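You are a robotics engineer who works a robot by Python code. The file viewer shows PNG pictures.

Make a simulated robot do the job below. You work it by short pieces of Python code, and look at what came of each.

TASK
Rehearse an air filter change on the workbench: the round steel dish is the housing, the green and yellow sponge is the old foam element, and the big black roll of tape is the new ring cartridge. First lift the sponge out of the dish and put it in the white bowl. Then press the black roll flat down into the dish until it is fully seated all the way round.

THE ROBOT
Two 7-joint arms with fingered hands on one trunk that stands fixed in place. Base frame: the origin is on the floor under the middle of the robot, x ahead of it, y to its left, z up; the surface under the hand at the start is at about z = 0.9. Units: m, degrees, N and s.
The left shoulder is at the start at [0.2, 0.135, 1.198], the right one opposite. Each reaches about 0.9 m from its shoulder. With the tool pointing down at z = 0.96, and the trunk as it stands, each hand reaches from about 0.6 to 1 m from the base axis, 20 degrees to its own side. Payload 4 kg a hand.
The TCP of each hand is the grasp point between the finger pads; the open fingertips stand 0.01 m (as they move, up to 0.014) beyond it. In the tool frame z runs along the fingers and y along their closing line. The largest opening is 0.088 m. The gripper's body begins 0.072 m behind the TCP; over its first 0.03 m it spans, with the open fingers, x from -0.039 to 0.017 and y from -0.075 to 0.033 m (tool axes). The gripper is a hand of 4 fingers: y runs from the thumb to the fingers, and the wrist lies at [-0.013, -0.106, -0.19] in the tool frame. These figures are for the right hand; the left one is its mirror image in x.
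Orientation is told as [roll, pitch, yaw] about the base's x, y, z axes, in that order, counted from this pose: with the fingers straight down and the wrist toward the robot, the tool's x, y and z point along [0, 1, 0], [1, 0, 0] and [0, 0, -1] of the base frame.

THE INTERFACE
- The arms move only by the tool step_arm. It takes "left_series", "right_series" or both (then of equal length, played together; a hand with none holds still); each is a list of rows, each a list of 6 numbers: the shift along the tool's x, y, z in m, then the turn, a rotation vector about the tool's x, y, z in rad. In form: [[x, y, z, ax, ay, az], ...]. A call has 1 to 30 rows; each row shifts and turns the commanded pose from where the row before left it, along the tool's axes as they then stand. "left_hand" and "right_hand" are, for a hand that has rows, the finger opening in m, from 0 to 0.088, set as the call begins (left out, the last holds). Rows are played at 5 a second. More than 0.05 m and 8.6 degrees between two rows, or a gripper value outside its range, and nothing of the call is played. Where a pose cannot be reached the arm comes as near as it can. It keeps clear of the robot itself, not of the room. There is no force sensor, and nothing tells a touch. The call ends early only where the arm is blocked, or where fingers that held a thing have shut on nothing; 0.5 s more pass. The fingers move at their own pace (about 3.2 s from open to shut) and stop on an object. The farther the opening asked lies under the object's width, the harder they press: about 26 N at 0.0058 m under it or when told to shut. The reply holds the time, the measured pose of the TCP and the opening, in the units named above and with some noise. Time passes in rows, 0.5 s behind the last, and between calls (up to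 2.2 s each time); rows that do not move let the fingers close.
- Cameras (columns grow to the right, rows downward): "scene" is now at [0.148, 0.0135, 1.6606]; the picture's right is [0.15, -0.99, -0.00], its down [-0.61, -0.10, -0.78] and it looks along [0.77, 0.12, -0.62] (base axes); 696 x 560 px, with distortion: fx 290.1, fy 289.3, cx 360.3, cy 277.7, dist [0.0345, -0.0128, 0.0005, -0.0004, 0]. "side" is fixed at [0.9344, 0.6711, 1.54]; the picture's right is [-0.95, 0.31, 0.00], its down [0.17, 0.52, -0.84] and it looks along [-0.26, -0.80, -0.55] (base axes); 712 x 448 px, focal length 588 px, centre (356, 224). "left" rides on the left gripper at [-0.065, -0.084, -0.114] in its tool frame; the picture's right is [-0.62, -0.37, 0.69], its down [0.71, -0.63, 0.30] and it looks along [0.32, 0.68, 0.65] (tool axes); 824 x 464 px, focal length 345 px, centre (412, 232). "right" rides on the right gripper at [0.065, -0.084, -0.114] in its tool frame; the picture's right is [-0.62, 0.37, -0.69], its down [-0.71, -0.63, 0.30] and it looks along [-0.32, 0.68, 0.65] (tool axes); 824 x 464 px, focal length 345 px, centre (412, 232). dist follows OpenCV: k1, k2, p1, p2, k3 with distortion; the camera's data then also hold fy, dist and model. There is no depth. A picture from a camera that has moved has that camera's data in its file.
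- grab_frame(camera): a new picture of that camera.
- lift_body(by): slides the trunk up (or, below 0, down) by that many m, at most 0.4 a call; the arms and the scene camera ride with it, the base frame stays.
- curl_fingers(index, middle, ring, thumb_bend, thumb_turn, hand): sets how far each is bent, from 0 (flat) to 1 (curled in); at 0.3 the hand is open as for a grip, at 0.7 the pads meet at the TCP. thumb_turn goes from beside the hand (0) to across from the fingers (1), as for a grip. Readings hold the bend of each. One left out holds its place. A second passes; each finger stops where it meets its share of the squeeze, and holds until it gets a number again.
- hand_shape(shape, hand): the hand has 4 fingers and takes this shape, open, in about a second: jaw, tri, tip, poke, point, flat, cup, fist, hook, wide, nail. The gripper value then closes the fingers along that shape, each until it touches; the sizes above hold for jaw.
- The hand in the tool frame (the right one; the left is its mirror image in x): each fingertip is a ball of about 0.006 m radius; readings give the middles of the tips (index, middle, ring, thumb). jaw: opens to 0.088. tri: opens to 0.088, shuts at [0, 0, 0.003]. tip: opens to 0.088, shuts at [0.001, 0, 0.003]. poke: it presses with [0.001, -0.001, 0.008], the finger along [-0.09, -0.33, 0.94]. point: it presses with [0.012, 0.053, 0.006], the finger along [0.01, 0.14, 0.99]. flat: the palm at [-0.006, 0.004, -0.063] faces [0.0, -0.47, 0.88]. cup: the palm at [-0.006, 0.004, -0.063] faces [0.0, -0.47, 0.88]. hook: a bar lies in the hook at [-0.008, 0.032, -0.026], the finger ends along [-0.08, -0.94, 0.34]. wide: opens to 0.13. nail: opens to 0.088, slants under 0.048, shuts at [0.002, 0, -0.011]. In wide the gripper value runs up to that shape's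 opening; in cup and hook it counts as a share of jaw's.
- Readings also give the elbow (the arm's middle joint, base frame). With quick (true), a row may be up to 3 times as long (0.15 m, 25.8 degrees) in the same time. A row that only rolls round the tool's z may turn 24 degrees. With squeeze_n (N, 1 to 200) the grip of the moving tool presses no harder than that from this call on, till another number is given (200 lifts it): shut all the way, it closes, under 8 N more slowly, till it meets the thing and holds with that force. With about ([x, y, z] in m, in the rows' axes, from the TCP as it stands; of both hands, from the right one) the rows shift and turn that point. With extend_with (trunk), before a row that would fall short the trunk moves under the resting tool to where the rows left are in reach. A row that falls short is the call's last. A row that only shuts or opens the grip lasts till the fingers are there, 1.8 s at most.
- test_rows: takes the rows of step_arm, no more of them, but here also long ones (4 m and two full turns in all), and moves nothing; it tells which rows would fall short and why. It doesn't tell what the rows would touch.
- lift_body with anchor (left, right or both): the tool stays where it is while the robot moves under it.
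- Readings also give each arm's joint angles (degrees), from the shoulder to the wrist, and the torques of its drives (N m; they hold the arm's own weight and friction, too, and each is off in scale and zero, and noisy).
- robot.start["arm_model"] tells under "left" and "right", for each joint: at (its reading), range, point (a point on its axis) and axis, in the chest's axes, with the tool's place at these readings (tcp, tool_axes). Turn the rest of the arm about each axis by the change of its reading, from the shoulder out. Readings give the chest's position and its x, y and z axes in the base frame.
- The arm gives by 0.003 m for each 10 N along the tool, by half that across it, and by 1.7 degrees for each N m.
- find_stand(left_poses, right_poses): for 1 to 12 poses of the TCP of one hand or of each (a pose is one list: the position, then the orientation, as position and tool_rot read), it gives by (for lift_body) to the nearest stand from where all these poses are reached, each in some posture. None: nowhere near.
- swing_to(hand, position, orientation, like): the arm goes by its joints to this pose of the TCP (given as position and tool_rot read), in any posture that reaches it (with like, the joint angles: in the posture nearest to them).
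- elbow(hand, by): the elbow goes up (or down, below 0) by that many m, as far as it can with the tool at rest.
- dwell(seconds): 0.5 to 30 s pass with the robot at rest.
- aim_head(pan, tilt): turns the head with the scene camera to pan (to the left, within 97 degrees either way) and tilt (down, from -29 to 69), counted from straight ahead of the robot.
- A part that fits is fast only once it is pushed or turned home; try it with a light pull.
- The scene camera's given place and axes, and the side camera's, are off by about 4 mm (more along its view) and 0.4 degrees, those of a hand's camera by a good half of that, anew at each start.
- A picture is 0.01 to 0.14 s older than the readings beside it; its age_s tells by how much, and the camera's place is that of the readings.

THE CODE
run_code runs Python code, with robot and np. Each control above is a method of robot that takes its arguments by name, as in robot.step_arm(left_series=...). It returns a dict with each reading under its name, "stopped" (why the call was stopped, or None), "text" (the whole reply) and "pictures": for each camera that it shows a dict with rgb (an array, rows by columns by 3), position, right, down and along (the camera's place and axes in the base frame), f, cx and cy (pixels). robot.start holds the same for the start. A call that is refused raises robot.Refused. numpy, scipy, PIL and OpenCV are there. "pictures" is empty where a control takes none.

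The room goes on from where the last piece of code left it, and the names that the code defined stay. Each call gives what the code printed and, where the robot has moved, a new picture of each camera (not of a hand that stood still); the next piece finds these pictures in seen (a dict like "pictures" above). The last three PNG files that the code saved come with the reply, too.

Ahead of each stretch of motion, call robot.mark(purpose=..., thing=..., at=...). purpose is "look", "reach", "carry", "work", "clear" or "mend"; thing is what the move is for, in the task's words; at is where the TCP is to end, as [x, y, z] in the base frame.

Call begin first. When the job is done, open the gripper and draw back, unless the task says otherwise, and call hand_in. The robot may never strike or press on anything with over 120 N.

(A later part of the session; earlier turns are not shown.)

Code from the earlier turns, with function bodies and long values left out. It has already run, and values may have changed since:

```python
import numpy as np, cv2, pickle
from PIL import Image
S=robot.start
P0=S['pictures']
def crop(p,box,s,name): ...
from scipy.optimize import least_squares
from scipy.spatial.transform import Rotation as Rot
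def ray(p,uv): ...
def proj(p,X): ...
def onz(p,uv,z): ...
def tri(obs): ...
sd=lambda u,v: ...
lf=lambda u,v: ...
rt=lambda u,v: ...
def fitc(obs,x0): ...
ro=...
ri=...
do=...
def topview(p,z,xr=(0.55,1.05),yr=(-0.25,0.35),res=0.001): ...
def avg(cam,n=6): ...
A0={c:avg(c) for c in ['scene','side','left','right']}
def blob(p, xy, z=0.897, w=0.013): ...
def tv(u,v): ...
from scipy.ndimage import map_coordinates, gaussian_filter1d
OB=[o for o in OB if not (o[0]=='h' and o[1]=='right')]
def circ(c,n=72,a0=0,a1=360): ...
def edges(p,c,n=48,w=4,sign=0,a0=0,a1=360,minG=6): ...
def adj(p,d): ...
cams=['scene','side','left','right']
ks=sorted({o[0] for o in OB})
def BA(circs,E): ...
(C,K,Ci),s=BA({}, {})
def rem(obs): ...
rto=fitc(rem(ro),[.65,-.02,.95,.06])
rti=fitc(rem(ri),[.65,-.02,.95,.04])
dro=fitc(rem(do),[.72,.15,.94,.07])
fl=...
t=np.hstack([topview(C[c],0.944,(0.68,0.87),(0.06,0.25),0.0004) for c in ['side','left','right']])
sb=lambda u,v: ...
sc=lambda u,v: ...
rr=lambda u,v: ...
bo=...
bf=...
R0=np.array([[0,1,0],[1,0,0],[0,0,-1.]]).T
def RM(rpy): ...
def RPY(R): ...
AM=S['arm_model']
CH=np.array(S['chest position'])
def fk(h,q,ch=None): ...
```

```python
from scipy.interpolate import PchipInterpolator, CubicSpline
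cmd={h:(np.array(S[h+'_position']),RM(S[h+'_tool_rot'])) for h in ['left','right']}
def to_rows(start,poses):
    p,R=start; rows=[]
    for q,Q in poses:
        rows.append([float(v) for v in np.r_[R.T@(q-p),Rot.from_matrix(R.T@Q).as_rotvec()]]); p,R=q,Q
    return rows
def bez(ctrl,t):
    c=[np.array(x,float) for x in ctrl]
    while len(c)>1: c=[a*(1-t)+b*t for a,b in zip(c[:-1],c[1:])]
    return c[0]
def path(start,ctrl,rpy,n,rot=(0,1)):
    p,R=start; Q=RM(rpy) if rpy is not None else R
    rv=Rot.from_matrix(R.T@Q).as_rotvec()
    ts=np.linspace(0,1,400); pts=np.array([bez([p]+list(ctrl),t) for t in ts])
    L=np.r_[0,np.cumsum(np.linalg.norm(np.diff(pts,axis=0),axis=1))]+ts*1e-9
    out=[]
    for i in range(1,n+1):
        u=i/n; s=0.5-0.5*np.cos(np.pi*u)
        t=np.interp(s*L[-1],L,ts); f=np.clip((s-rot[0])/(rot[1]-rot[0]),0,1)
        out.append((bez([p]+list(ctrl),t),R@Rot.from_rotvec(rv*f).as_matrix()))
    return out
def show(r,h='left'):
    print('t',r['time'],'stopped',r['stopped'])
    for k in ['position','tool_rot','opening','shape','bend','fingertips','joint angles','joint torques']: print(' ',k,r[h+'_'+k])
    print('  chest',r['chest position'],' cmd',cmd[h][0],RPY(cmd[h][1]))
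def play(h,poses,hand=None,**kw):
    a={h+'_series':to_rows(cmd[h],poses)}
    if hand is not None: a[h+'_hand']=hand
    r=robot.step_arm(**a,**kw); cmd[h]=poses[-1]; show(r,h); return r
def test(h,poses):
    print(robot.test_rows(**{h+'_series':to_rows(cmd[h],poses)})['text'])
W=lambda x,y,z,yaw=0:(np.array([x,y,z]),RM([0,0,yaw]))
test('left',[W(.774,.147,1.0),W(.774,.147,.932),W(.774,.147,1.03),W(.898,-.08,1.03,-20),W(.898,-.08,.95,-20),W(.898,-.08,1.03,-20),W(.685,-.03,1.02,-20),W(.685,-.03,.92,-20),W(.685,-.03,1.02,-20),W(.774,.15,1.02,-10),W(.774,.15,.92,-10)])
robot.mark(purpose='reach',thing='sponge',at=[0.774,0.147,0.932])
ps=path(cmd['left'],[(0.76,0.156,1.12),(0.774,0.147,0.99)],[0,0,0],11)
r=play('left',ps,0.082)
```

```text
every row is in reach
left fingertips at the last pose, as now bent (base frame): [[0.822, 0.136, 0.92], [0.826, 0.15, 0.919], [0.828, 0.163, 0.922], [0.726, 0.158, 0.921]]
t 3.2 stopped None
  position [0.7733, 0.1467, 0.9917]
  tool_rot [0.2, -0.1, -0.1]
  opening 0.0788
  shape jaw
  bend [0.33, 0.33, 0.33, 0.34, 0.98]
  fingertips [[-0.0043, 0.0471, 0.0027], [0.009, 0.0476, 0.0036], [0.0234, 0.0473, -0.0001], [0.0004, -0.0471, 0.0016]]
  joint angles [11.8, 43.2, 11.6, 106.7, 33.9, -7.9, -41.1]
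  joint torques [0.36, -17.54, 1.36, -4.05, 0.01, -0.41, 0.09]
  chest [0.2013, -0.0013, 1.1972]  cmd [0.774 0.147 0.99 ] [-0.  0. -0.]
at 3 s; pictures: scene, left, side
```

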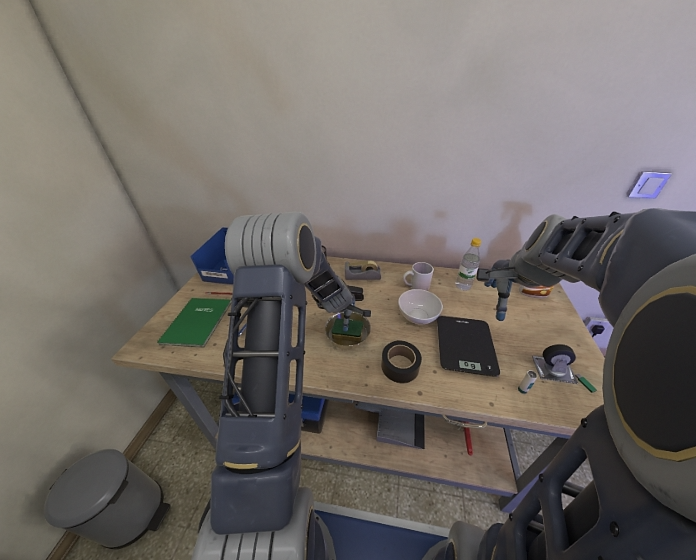

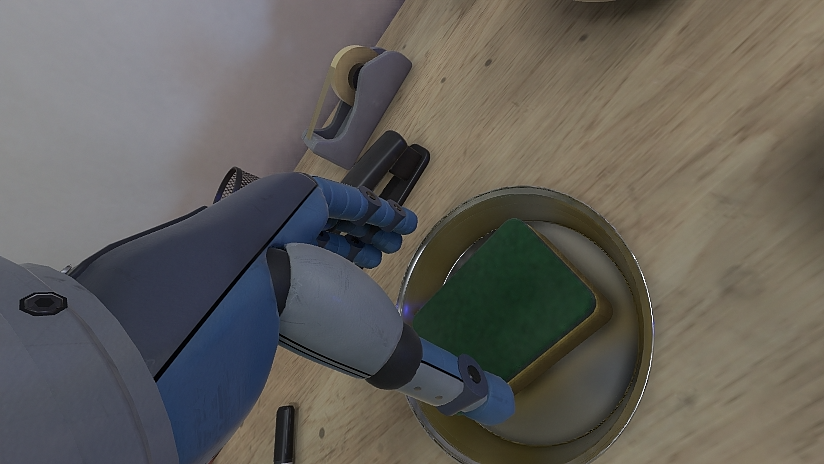

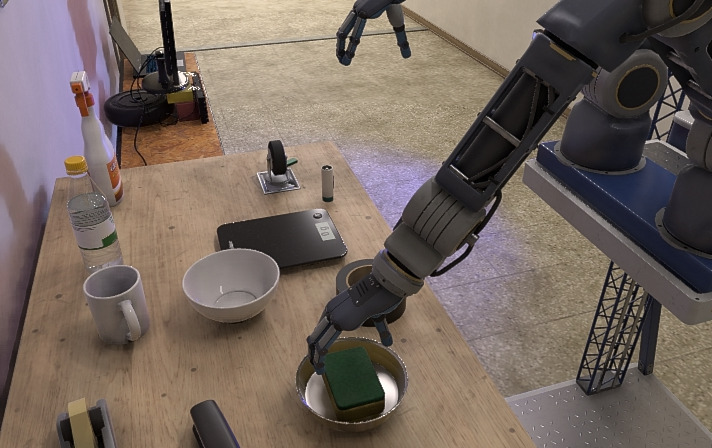

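```python
DX={c:s.x[6*i:6*i+6].copy() for i,c in enumerate(cams)}
def cor(p,c):
    d=DX[c]
    if c in('left','right'):
        B0=np.array([P0[c][k] for k in ['right','down','along']]).T; B=np.array([p[k] for k in ['right','down','along']]).T
        M=B@B0.T; d=np.r_[M@d[:3],M@d[3:]]
    return adj(p,d)
def over(p,lines,box,sc_,name,pts=()):
    im=np.array(Image.fromarray(p['rgb']).crop(box).resize(((box[2]-box[0])*sc_,(box[3]-box[1])*sc_),Image.BICUBIC))
    for L in lines:
        uv=(proj(p,L)-box[:2])*sc_
        cv2.polylines(im,[uv.round().astype('i4')],True,(255,0,0),1)
    for X in pts:
        uv=(proj(p,X)[0]-box[:2])*sc_; cv2.circle(im,tuple(int(v) for v in uv),4,(255,255,0),1)
    Image.fromarray(im).save(name)
def tips(r,h='left'):
    return np.array(r[h+'_position'])+np.array(r[h+'_fingertips'])@RM(r[h+'_tool_rot']).T
spc=np.array([0.7742,0.1513,0.945]); spr=spc+np.array([[1,1,0],[1,-1,0],[-1,-1,0],[-1,1,0]])*[.0325,.0475,0]
dish=[0.7737,0.1518,0.9422,0.0749]; dfl=[0.7741,0.1516,0.9124,0.0633]
over(cor(seen['left'],'left'),[spr,circ(dish),circ(dfl)],(340,160,680,464),3,'a.png',tips(r))
over(cor(seen['side'],'side'),[spr,circ(dish),circ(dfl)],(270,280,430,440),6,'b.png',tips(r))
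L1=cor(seen['left'],'left')
```

```text
at 3 s; pictures: a.png, b.png
```

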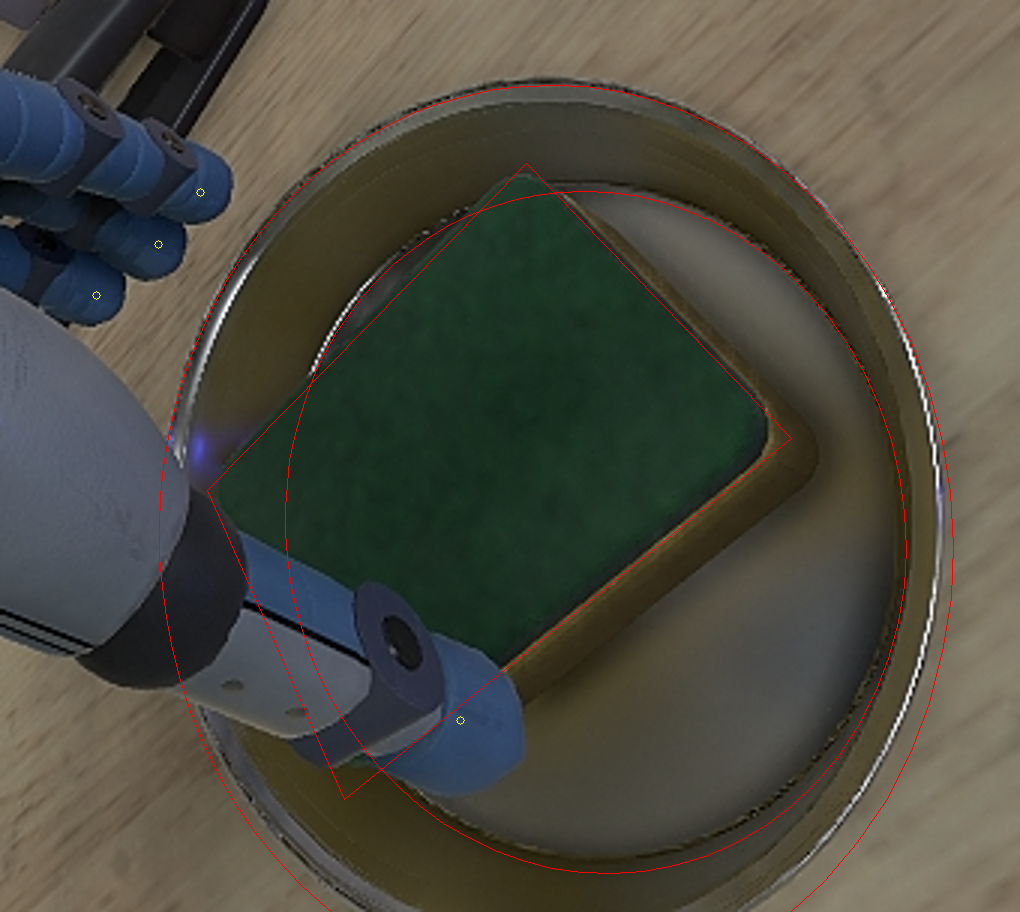

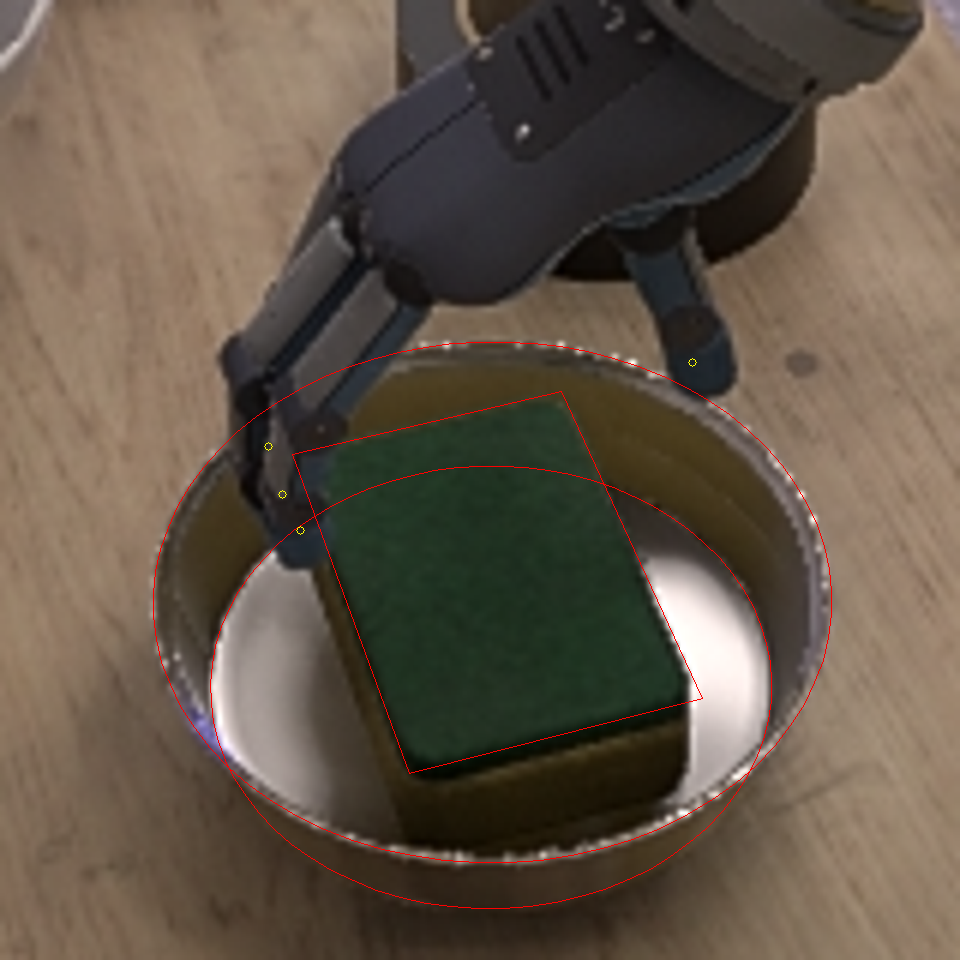

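```python
robot.mark(purpose='reach',thing='sponge',at=[0.775,0.147,0.931])
r=play('left',path(cmd['left'],[(0.7752,0.1475,0.930)],None,5))
r=play('left',[cmd['left']]*2,0.05,squeeze_n=8)
```

```text
t 4.7 stopped None
  position [0.7764, 0.1483, 0.9315]
  tool_rot [0.2, -0.1, -0.1]
  opening 0.0788
  shape jaw
  bend [0.33, 0.33, 0.33, 0.34, 0.98]
  fingertips [[-0.0043, 0.0471, 0.0027], [0.009, 0.0476, 0.0036], [0.0234, 0.0473, -0.0001], [0.0004, -0.0471, 0.0016]]
  joint angles [17.0, 52.5, 18.6, 104.8, 32.9, -15.7, -45.3]
  joint torques [0.24, -18.13, 2.56, -3.53, -0.13, -0.42, 0.1]
  chest [0.2013, -0.0012, 1.1975]  cmd [0.7752 0.1475 0.93  ] [-0.  0. -0.]
t 6.0 stopped None
  position [0.7766, 0.1478, 0.9318]
  tool_rot [0.2, -0.1, -0.1]
  opening 0.0456
  shape jaw
  bend [0.49, 0.49, 0.5, 0.49, 0.99]
  fingertips [[-0.0053, 0.0282, 0.0039], [0.0091, 0.0294, 0.0039], [0.0224, 0.0283, 0.0016], [-0.001, -0.03, 0.0029]]
  joint angles [17.0, 52.4, 18.5, 104.8, 33.0, -15.6, -45.2]
  joint torques [0.2, -18.23, 2.1, -3.75, -0.05, -0.34, 0.06]
  chest [0.2013, -0.0013, 1.1974]  cmd [0.7752 0.1475 0.93  ] [-0.  0. -0.]
at 6 s; pictures: scene, left, side
```

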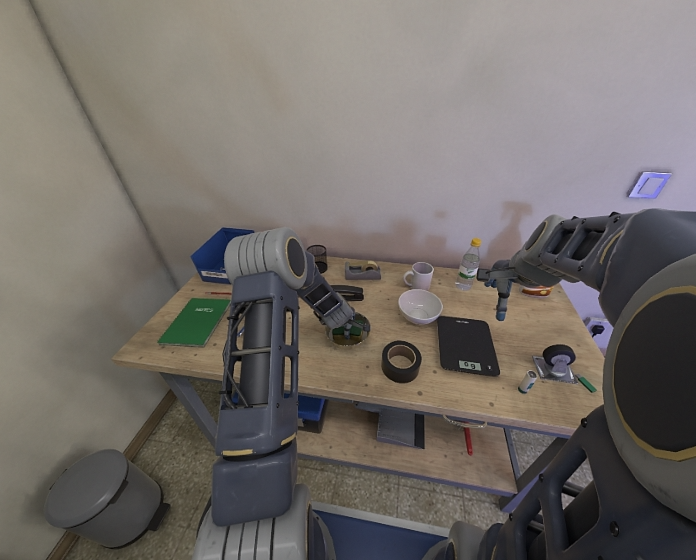

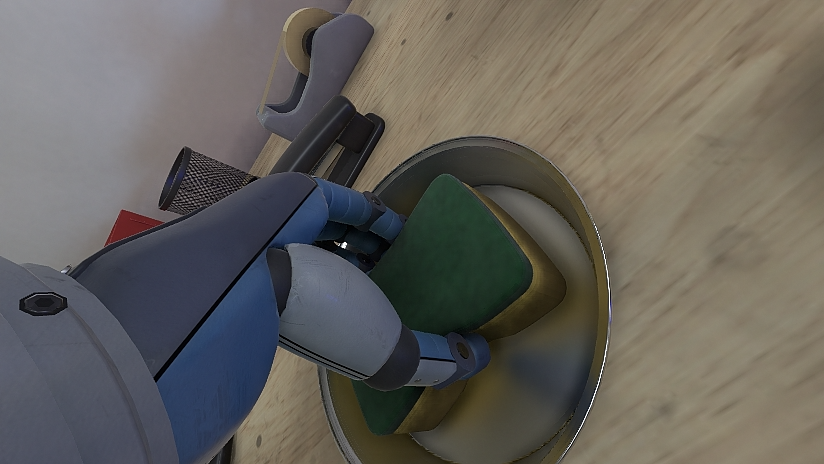

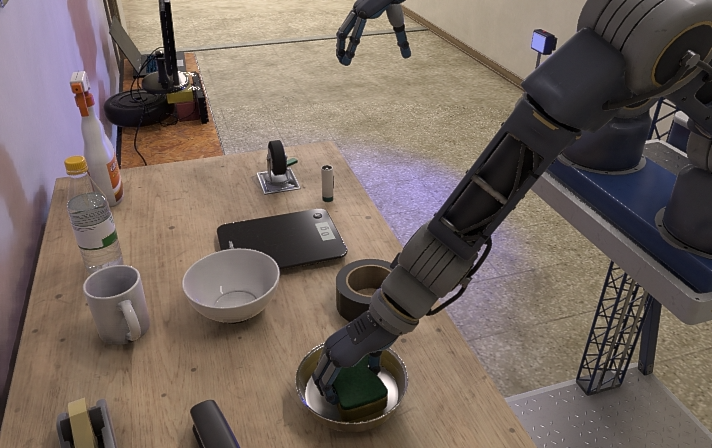

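```python
L2=cor(seen['left'],'left')
robot.mark(purpose='carry',thing='sponge',at=[0.897,-0.083,0.95])
ps=path(cmd['left'],[(0.775,0.1475,1.02),(0.775,0.1475,1.08),(0.88,-0.05,1.07),(0.897,-0.083,1.05),(0.897,-0.083,1.005)],[0,0,-18],15,rot=(0.2,0.9))
print(np.array([p for p,_ in ps]))
r=play('left',ps)
```

```text
[[ 0.7752  0.1475  0.934 ]
 [ 0.7752  0.1474  0.9458]
 [ 0.7757  0.1465  0.9649]
 [ 0.778   0.1421  0.9899]
 [ 0.785   0.1287  1.0166]
 [ 0.798   0.1043  1.0375]
 [ 0.8144  0.0733  1.05  ]
 [ 0.8321  0.04    1.056 ]
 [ 0.8495  0.007   1.0571]
 [ 0.8658 -0.0237  1.0539]
 [ 0.8798 -0.0502  1.0468]
 [ 0.8904 -0.0703  1.0353]
 [ 0.8958 -0.0807  1.0205]
 [ 0.8969 -0.0829  1.009 ]
 [ 0.897  -0.083   1.005 ]]
t 9.4 stopped None
  position [0.8961, -0.0835, 1.0096]
  tool_rot [0.2, -0.2, -18.1]
  opening 0.0486
  shape jaw
  bend [0.49, 0.5, 0.53, 0.46, 0.99]
  fingertips [[-0.0048, 0.0289, 0.0023], [0.0091, 0.0278, 0.0037], [0.0226, 0.0251, 0.0015], [0.0003, -0.033, 0.003]]
  joint angles [-24.6, 62.2, -17.7, 61.4, 36.3, 23.2, -26.0]
  joint torques [0.44, -22.74, -1.26, -5.87, 0.2, -0.51, 0.04]
  chest [0.2014, -0.0016, 1.1974]  cmd [ 0.897 -0.083  1.005] [  0.   0. -18.]
at 9 s; pictures: scene, left, side
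```

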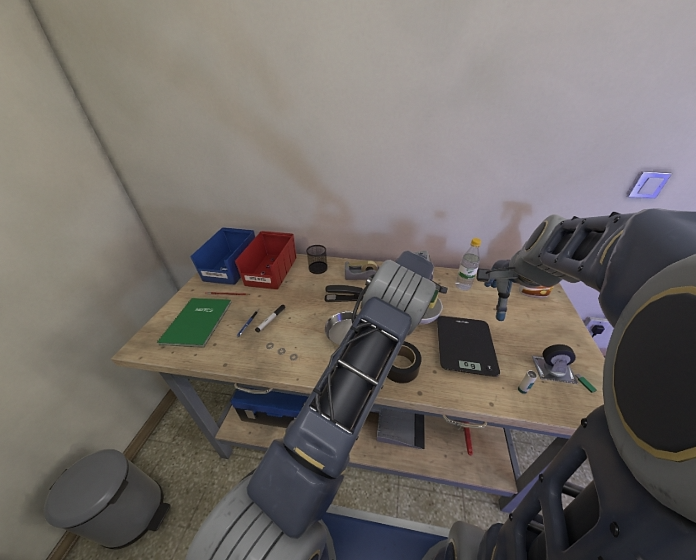

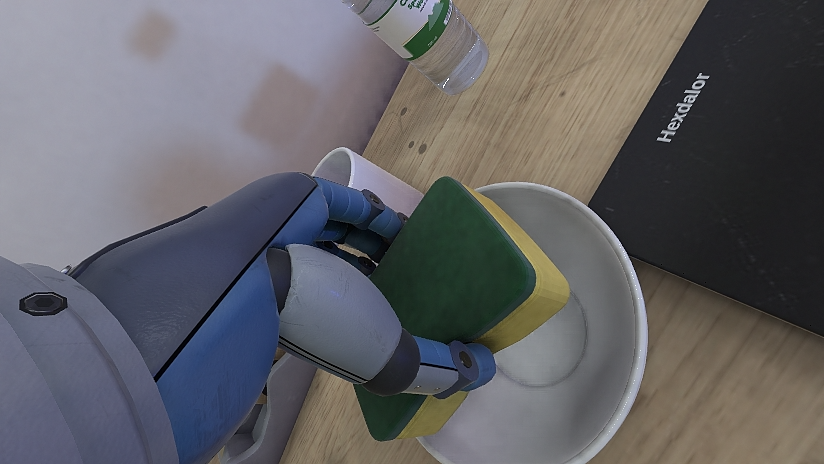

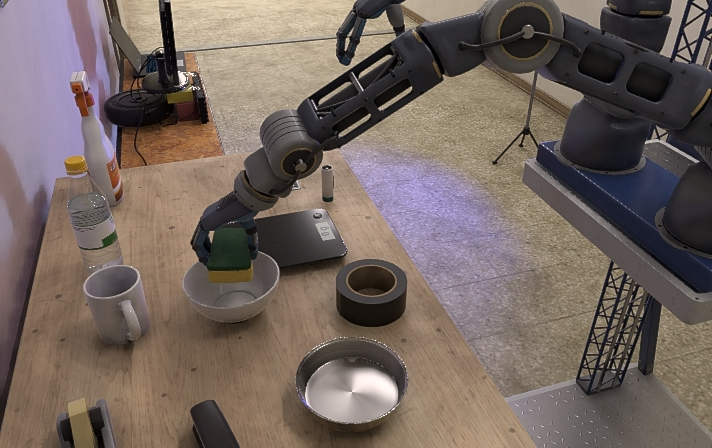

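```python
bw=np.array([0.8984,-0.0785])
sil=[sb(*a) for a in [(150,545),(200,600),(260,645),(330,682),(400,698),(620,672),(700,628),(770,565),(830,480)]]+[(C['left'],np.array([490+u/4,v/4])) for u,v in [(420,62),(480,95),(560,104),(650,88),(740,45)]]
for z in [0.915,0.92,0.925,0.93,0.935,0.94,0.945,0.95,0.96]:
    print(z,min(np.linalg.norm(onz(p,uv,z)[:2]-bw) for p,uv in sil))
g=robot.grab_frame(camera='left'); print(g['left_position'],g['left_tool_rot'])
pl=cor(g['pictures']['left'],'left')
Rn=RM(g['left_tool_rot']); pn=np.array(g['left_position'])
sp_now=pn+(spr-[0.7766,0.1478,0.9318])@RM([0.2,-0.1,-0.1])@Rn.T
print(sp_now.mean(0))
over(pl,[sp_now,circ([*bw,0.968,0.0753]),circ([*bw,0.9108,0.0344])],(340,160,680,464),3,'a.png')
over(cor(seen['side'],'side'),[sp_now,circ([*bw,0.968,0.0753])],(160,190,310,340),6,'b.png')
crop(avg('side'),(280,325,425,440),8,'c.png')
```

```text
0.915 0.046492400943116435
0.92 0.05146332505931177
0.925 0.056004865860318144
0.93 0.059438776033634635
0.935 0.06304584559175098
0.94 0.06584982208707045
0.945 0.06814207125644657
0.95 0.0708757608500378
0.96 0.07434692138184686
Traceback (most recent call last):
  File "code12", line 6, in <module>
    g=robot.grab_frame(camera='left'); print(g['left_position'],g['left_tool_rot'])
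                                             ~^^^^^^^^^^^^^^^^^
KeyError: 'left_position'
at 9 s; pictures: none, as the robot has not moved
```

```python
pl=cor(g['pictures']['left'],'left')
Rn=RM(r['left_tool_rot']); pn=np.array(r['left_position'])
sp_now=pn+(spr-[0.7766,0.1478,0.9318])@RM([0.2,-0.1,-0.1])@Rn.T
print(sp_now.mean(0))
over(pl,[sp_now,circ([*bw,0.968,0.0753]),circ([*bw,0.9108,0.0344])],(340,160,680,464),3,'a.png')
over(cor(seen['side'],'side'),[sp_now,circ([*bw,0.968,0.0753])],(160,190,310,340),6,'b.png')
SE=cor(avg('side'),'side')
crop(SE,(280,325,425,440),8,'c.png')
```

```text
[ 0.8949 -0.0794  1.0228]
at 9 s; pictures: a.png, b.png, c.png
```

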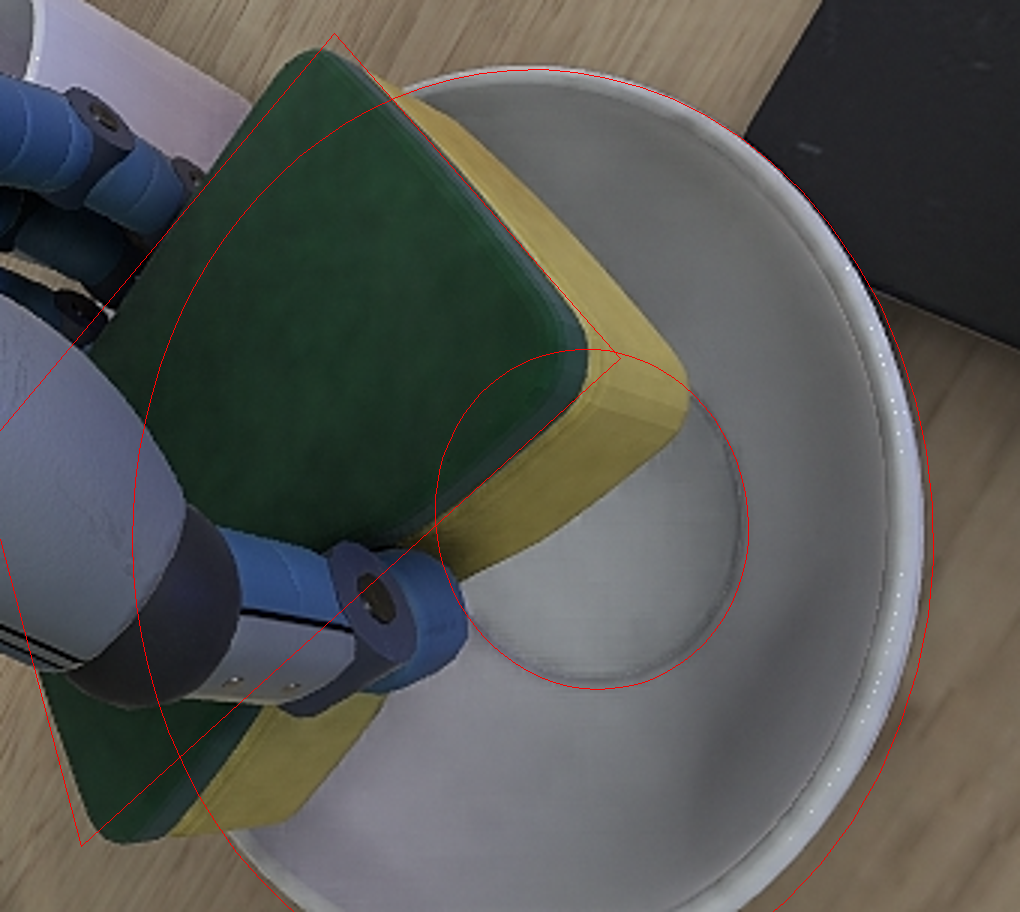

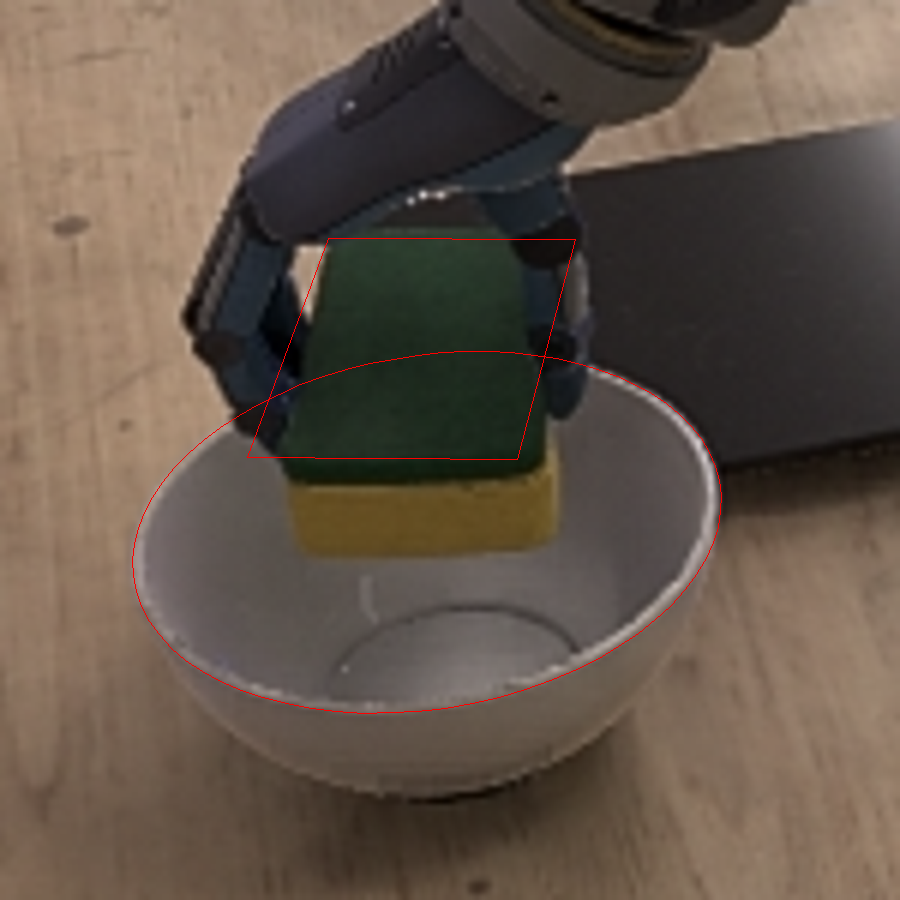

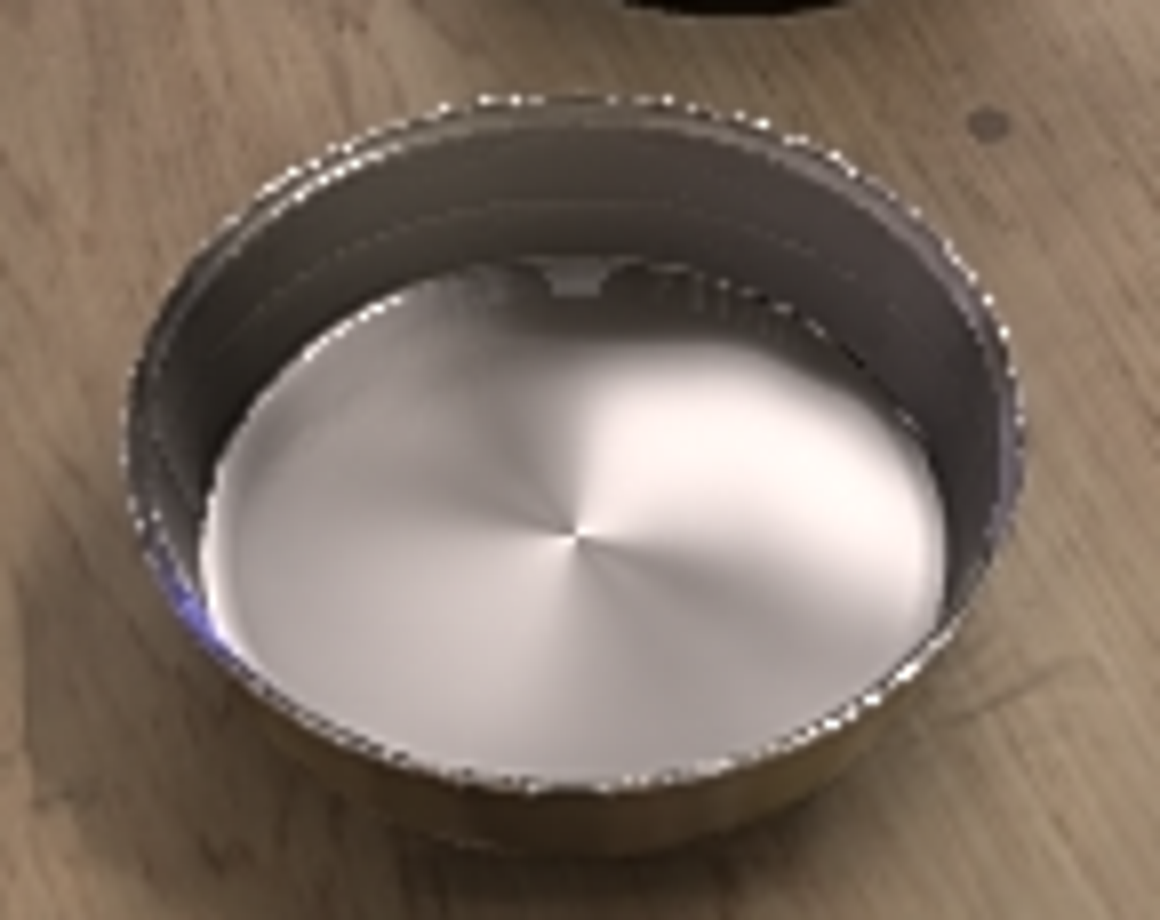

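```python
robot.mark(purpose='carry',thing='sponge',at=[0.901,-0.083,0.949])
r=play('left',path(cmd['left'],[(0.901,-0.083,0.985),(0.901,-0.083,0.946)],None,6))
robot.mark(purpose='clear',thing='sponge',at=[0.901,-0.083,1.02])
r=play('left',[cmd['left']],0.078)
```

```text
t 10.9 stopped None
  position [0.8998, -0.0844, 0.9486]
  tool_rot [0.2, -0.1, -18.1]
  opening 0.0486
  shape jaw
  bend [0.49, 0.5, 0.53, 0.46, 0.99]
  fingertips [[-0.0048, 0.0289, 0.0023], [0.0091, 0.0278, 0.0037], [0.0226, 0.0251, 0.0015], [0.0003, -0.033, 0.003]]
  joint angles [-22.8, 68.5, -14.4, 58.9, 36.7, 18.6, -27.7]
  joint torques [0.41, -23.12, -0.91, -5.93, 0.14, -0.53, 0.03]
  chest [0.2014, -0.0016, 1.1974]  cmd [ 0.901 -0.083  0.946] [  0.   0. -18.]
t 11.8 stopped None
  position [0.9014, -0.0849, 0.9499]
  tool_rot [0.2, -0.2, -18.1]
  opening 0.0773
  shape jaw
  bend [0.35, 0.35, 0.34, 0.35, 0.98]
  fingertips [[-0.0048, 0.0446, 0.0031], [0.0084, 0.0444, 0.0032], [0.0224, 0.0463, 0.0002], [0.0005, -0.0465, 0.0014]]
  joint angles [-22.8, 68.5, -14.4, 58.9, 36.7, 18.6, -27.6]
  joint torques [0.19, -22.66, -1.23, -5.84, 0.14, -0.45, 0.07]
  chest [0.2014, -0.0016, 1.1974]  cmd [ 0.901 -0.083  0.946] [  0.   0. -18.]
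at 12 s; pictures: scene, left, side
```

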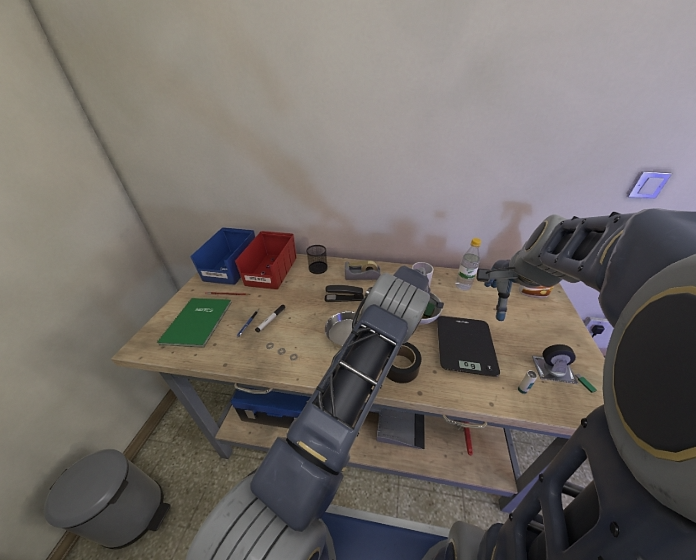

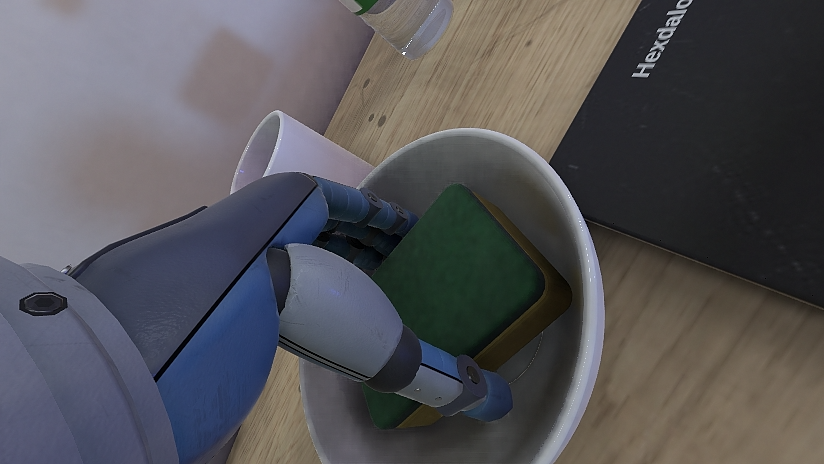

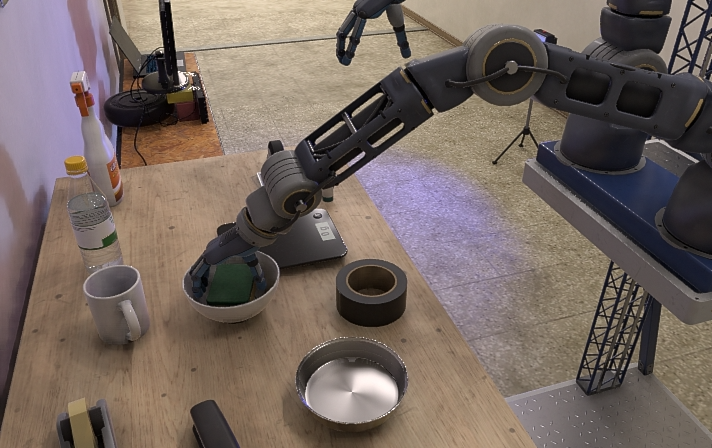

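```python
o,d=ray(SE,(352.25,392.1)); t=np.dot(np.array([0.7737,0.1518])-o[:2],d[:2])/np.dot(d[:2],d[:2]); print('dish floor centre',o+t*d)
robot.mark(purpose='reach',thing='black roll of tape',at=[0.684,-0.030,0.93])
ps=path(cmd['left'],[(0.901,-0.083,1.02),(0.901,-0.083,1.06),(0.72,-0.04,1.05),(0.684,-0.030,1.03),(0.684,-0.030,0.975)],None,14)
print(np.array([p for p,_ in ps]))
r=play('left',ps)
r=robot.hand_shape(shape='wide',hand='left'); show(r)
```

```text
dish floor centre [0.7735 0.1519 0.9124]
[[ 0.901  -0.083   0.95  ]
 [ 0.9009 -0.083   0.9617]
 [ 0.8993 -0.0826  0.9804]
 [ 0.8913 -0.0807  1.0039]
 [ 0.8702 -0.0756  1.0242]
 [ 0.8397 -0.0683  1.0354]
 [ 0.8058 -0.0601  1.0396]
 [ 0.7716 -0.0518  1.0386]
 [ 0.7396 -0.044   1.0331]
 [ 0.7123 -0.0372  1.0228]
 [ 0.6934 -0.0324  1.0074]
 [ 0.6856 -0.0304  0.9905]
 [ 0.6841 -0.03    0.979 ]
 [ 0.684  -0.03    0.975 ]]
t 15.0 stopped None
  position [0.6836, -0.0309, 0.9778]
  tool_rot [0.2, -0.2, -18.1]
  opening 0.0784
  shape jaw
  bend [0.34, 0.35, 0.34, 0.33, 0.98]
  fingertips [[-0.0048, 0.0446, 0.0031], [0.0084, 0.0444, 0.0032], [0.0232, 0.044, 0.0005], [0.0001, -0.0458, 0.0032]]
  joint angles [-1.3, 40.9, 19.8, 120.3, 28.5, -19.6, -36.3]
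  joint torques [0.25, -15.41, 1.8, -3.58, -0.11, -0.3, 0.06]
  chest [0.2012, -0.0014, 1.197]  cmd [ 0.684 -0.03   0.975] [  0.   0. -18.]
t 15.9 stopped None
  position [0.6836, -0.031, 0.978]
  tool_rot [0.2, -0.2, -18.1]
  opening 0.127
  shape wide
  bend [0.13, 0.17, 0.14, 0.0, 1.0]
  fingertips [[-0.0052, 0.0704, -0.0112], [0.0101, 0.0696, -0.01], [0.0225, 0.0687, -0.0117], [0.0017, -0.0702, -0.0107]]
  joint angles [-1.3, 40.9, 19.7, 120.3, 28.5, -19.6, -36.3]
  joint torques [0.2, -15.62, 1.8, -3.39, -0.04, -0.43, 0.06]
  chest [0.2012, -0.0014, 1.197]  cmd [ 0.684 -0.03   0.975] [  0.   0. -18.]
at 16 s; pictures: scene, left, side
```

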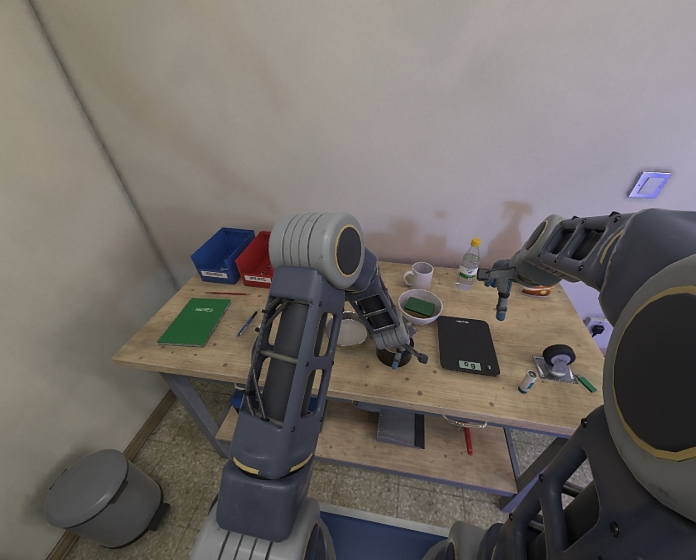

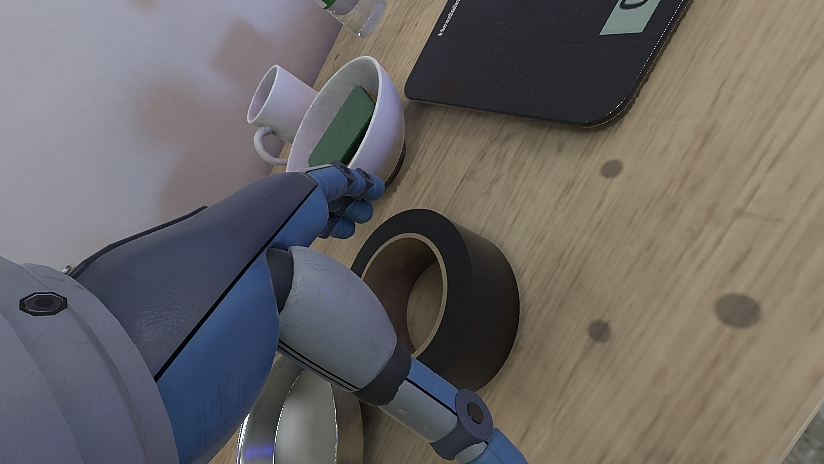

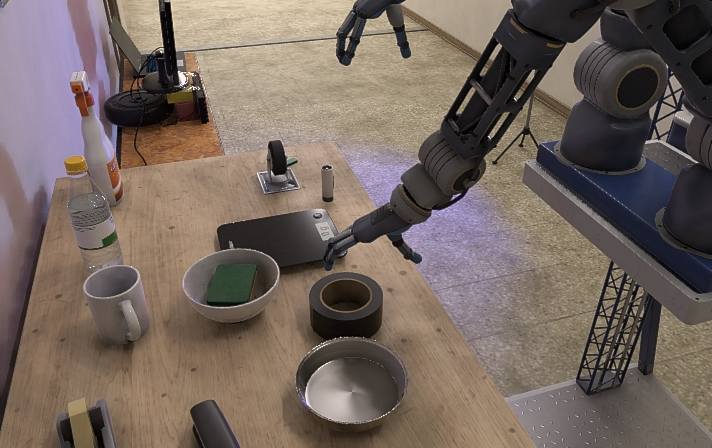

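```python
A1={c:cor(avg(c),c) for c in cams}
crop(A1['side'],(280,200,440,440),5,'a.png')
crop(A1['left'],(300,150,560,464),4,'b.png')
crop(A1['right'],(0,0,350,290),4,'c.png')
```

```text
at 16 s; pictures: a.png, b.png, c.png
```

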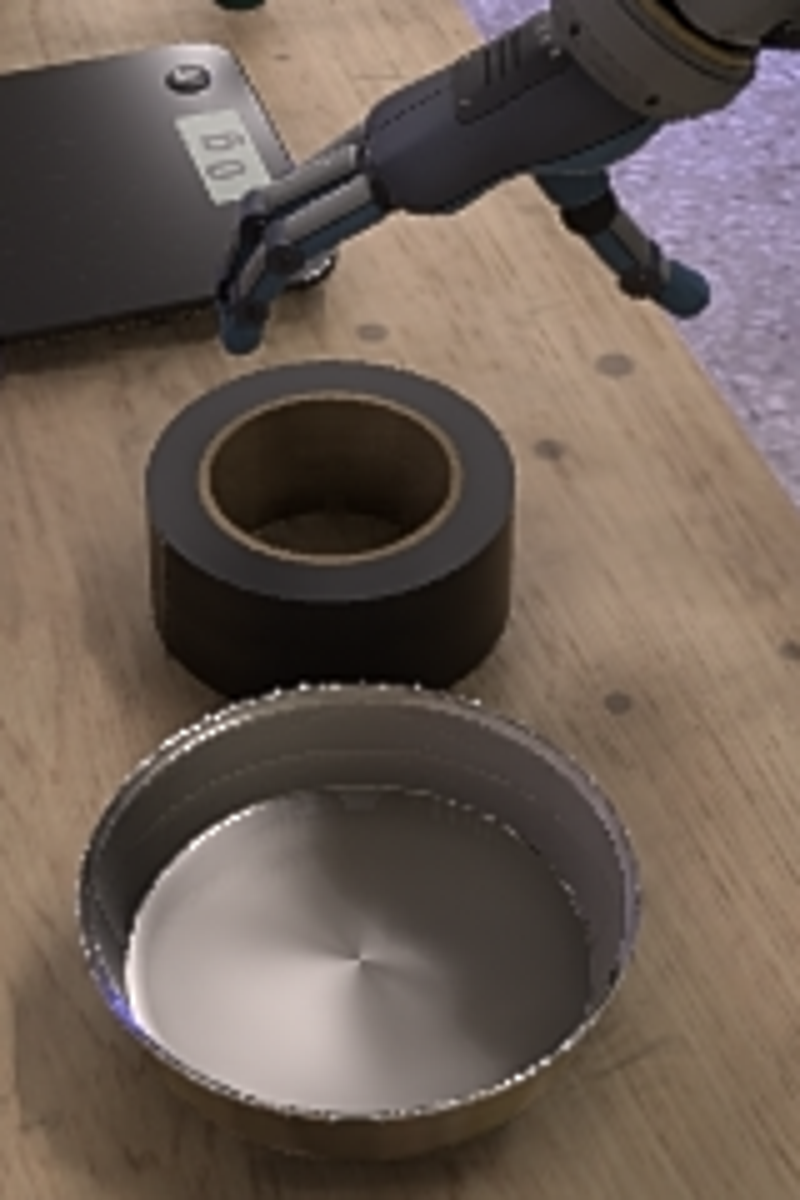

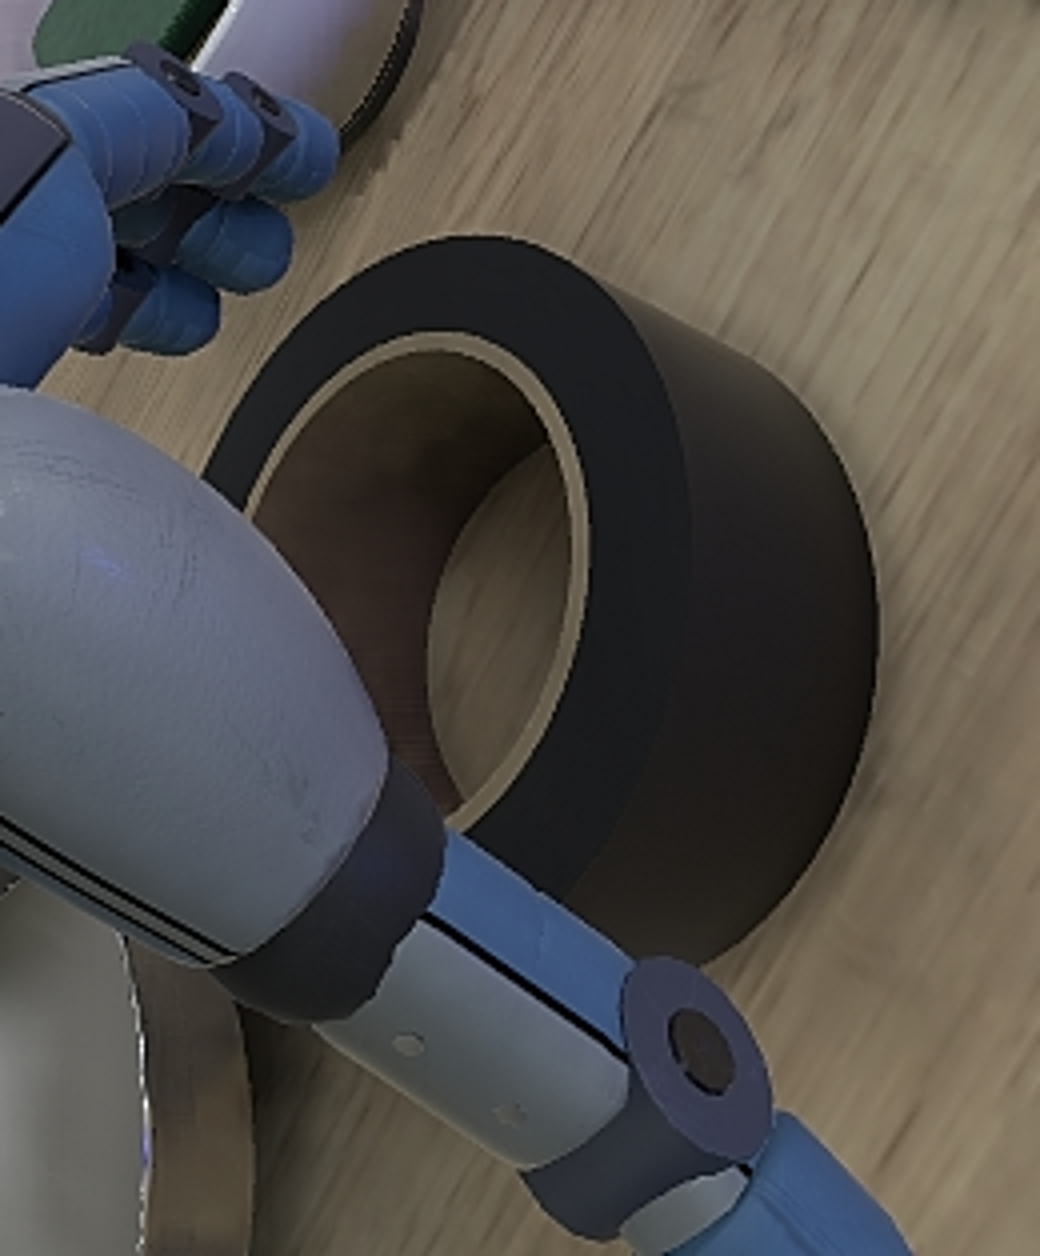

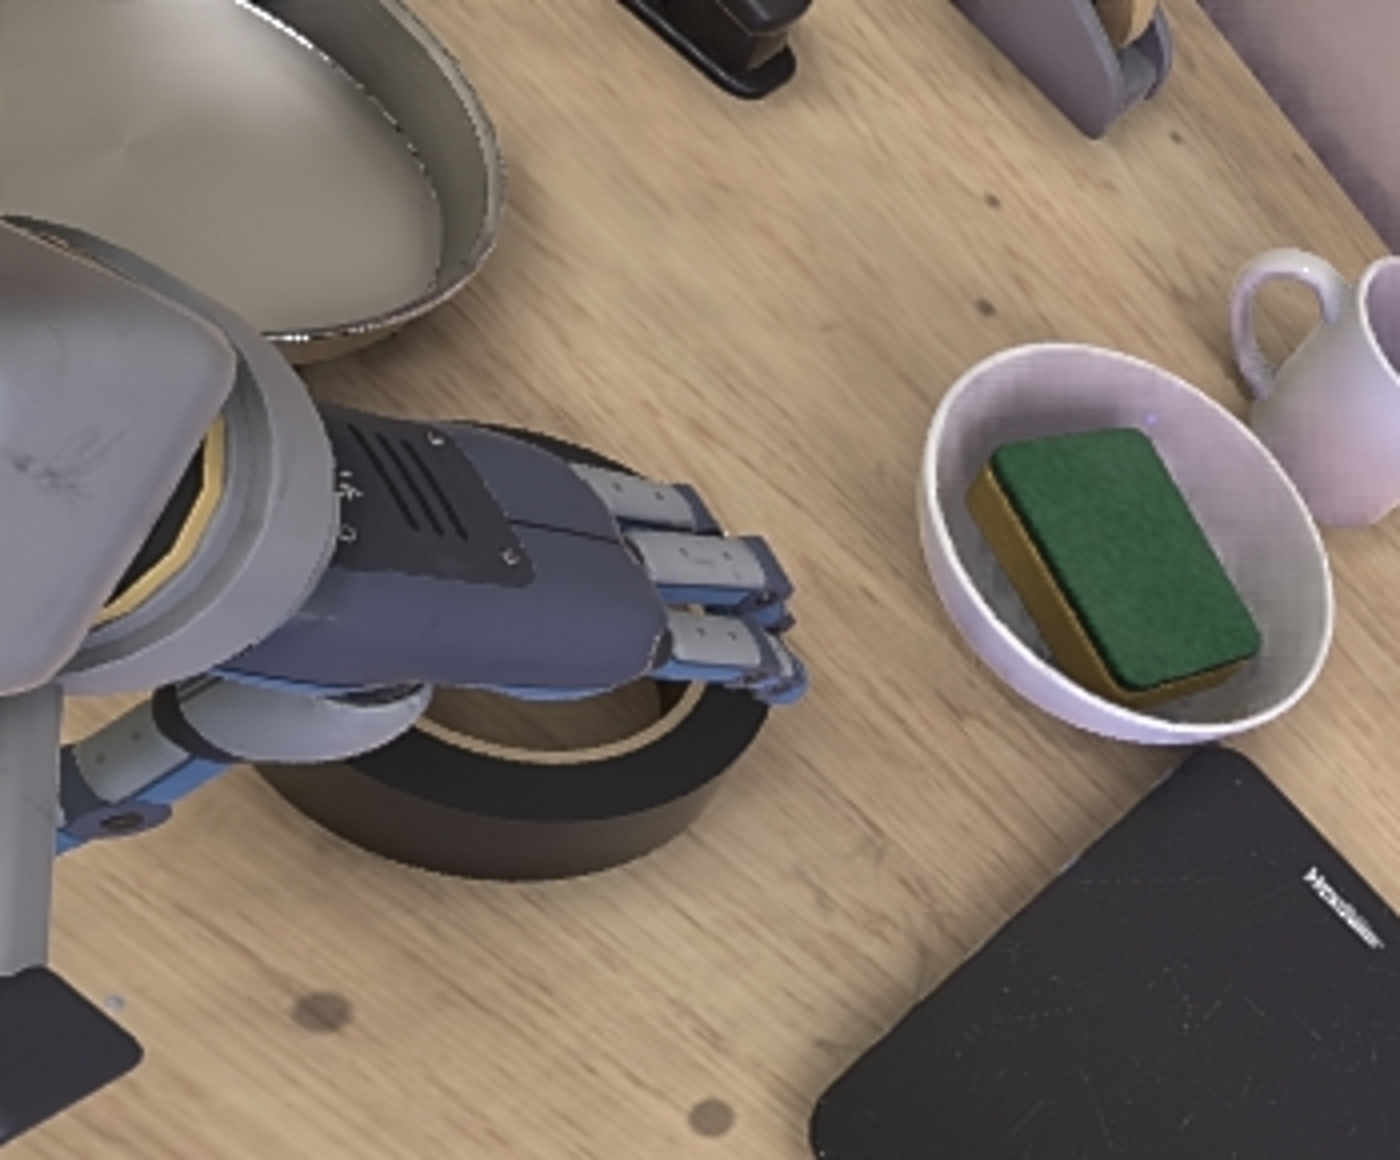

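```python
s1=lambda u,v:(A1['side'],np.array([280+u/5,200+v/5]))
l1=lambda u,v:(A1['left'],np.array([300+u/4,150+v/4]))
r1=lambda u,v:(A1['right'],np.array([u/4,v/4]))
o_s=[s1(*a) for a in [(146,485),(330,360),(516,480),(330,601)]]
o_l=[l1(*a) for a in [(480,236),(300,325),(210,465),(600,285),(690,520),(600,858)]]
o_r=[r1(*a) for a in [(550,822),(720,775),(400,790),(560,440)]]
print(fitc(o_s+o_l+o_r,[.73,0,.95,.057]))
i_s=[s1(*a) for a in [(209,475),(330,399),(452,472),(330,553)]]
i_l=[l1(*a) for a in [(440,350),(300,435),(572,560),(530,730),(530,402)]]
i_r=[r1(*a) for a in [(560,752),(670,718),(450,725)]]
print(fitc(i_s+i_l+i_r,[.73,0,.95,.038]))
def fitxy(obs,z,R_=None):
    X=np.array([onz(p,uv,z)[:2] for p,uv in obs])
    s_=least_squares(lambda x:np.linalg.norm(X-x[:2],axis=1)-(R_ or x[2]),[*X.mean(0),.05]); return s_.x
print(fitxy(o_s,.9485),fitxy(o_l,.9485),fitxy(i_l,.9485))
# thumb geometry in the tool frame
pc=cor(P0['left'],'left'); Rs=RM(S['left_tool_rot']); ps0=np.array(S['left_position'])
def toolpt(uv,x):
    o,d=ray(pc,uv); o=Rs.T@(o-ps0); d=Rs.T@d; return o+d*(x-o[0])/d[0]
for n,uv,tip in [('0.0',(475.75,412.5),(0.0017,-0.0702,-0.0107)),('0.3',(477,376),(-0.0007,-0.0499,0.0019)),('0.34',(474,374),(0.0004,-0.0471,0.0016)),('0.49',(463,353),(-0.001,-0.03,0.0029))]:
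    j=toolpt(uv,tip[0]-0.008); d=np.array(tip)-j
    print(n,j,'len',np.hypot(d[1],d[2]),'slant out',np.degrees(np.arctan2(-d[1],d[2])))
```

```text
(array([ 0.7347, -0.0046,  0.9486,  0.0574]), array([-0.7, -0.2,  0.6,  0.5,  0.7,  0.3, -0.2,  0.5, -0.6, -0.7,  0. ,
       -0.2,  0.2, -0.2]))
(array([ 0.7348, -0.005 ,  0.9485,  0.0375]), array([-0.6, -1. ,  1. , -0.4,  0.8,  0.3, -0.3,  0.2,  0.2,  0.1,  0.4,
       -0.7]))
[ 0.7341 -0.0042  0.0574] [ 0.7352 -0.0054  0.057 ] [ 0.7352 -0.0052  0.0377]
0.0 [-0.0063 -0.0563 -0.0249] len 0.01986598518220844 slant out 44.50363830824357
0.3 [-0.0087 -0.0465 -0.0187] len 0.020853370561698368 slant out 9.322539325975518
0.34 [-0.0076 -0.0451 -0.0178] len 0.01947330940947003 slant out 5.8822908577051525
0.49 [-0.009  -0.0388 -0.0201] len 0.02461727557471976 slant out -20.90306418389162
at 16 s; pictures: none, as the robot has not moved
```

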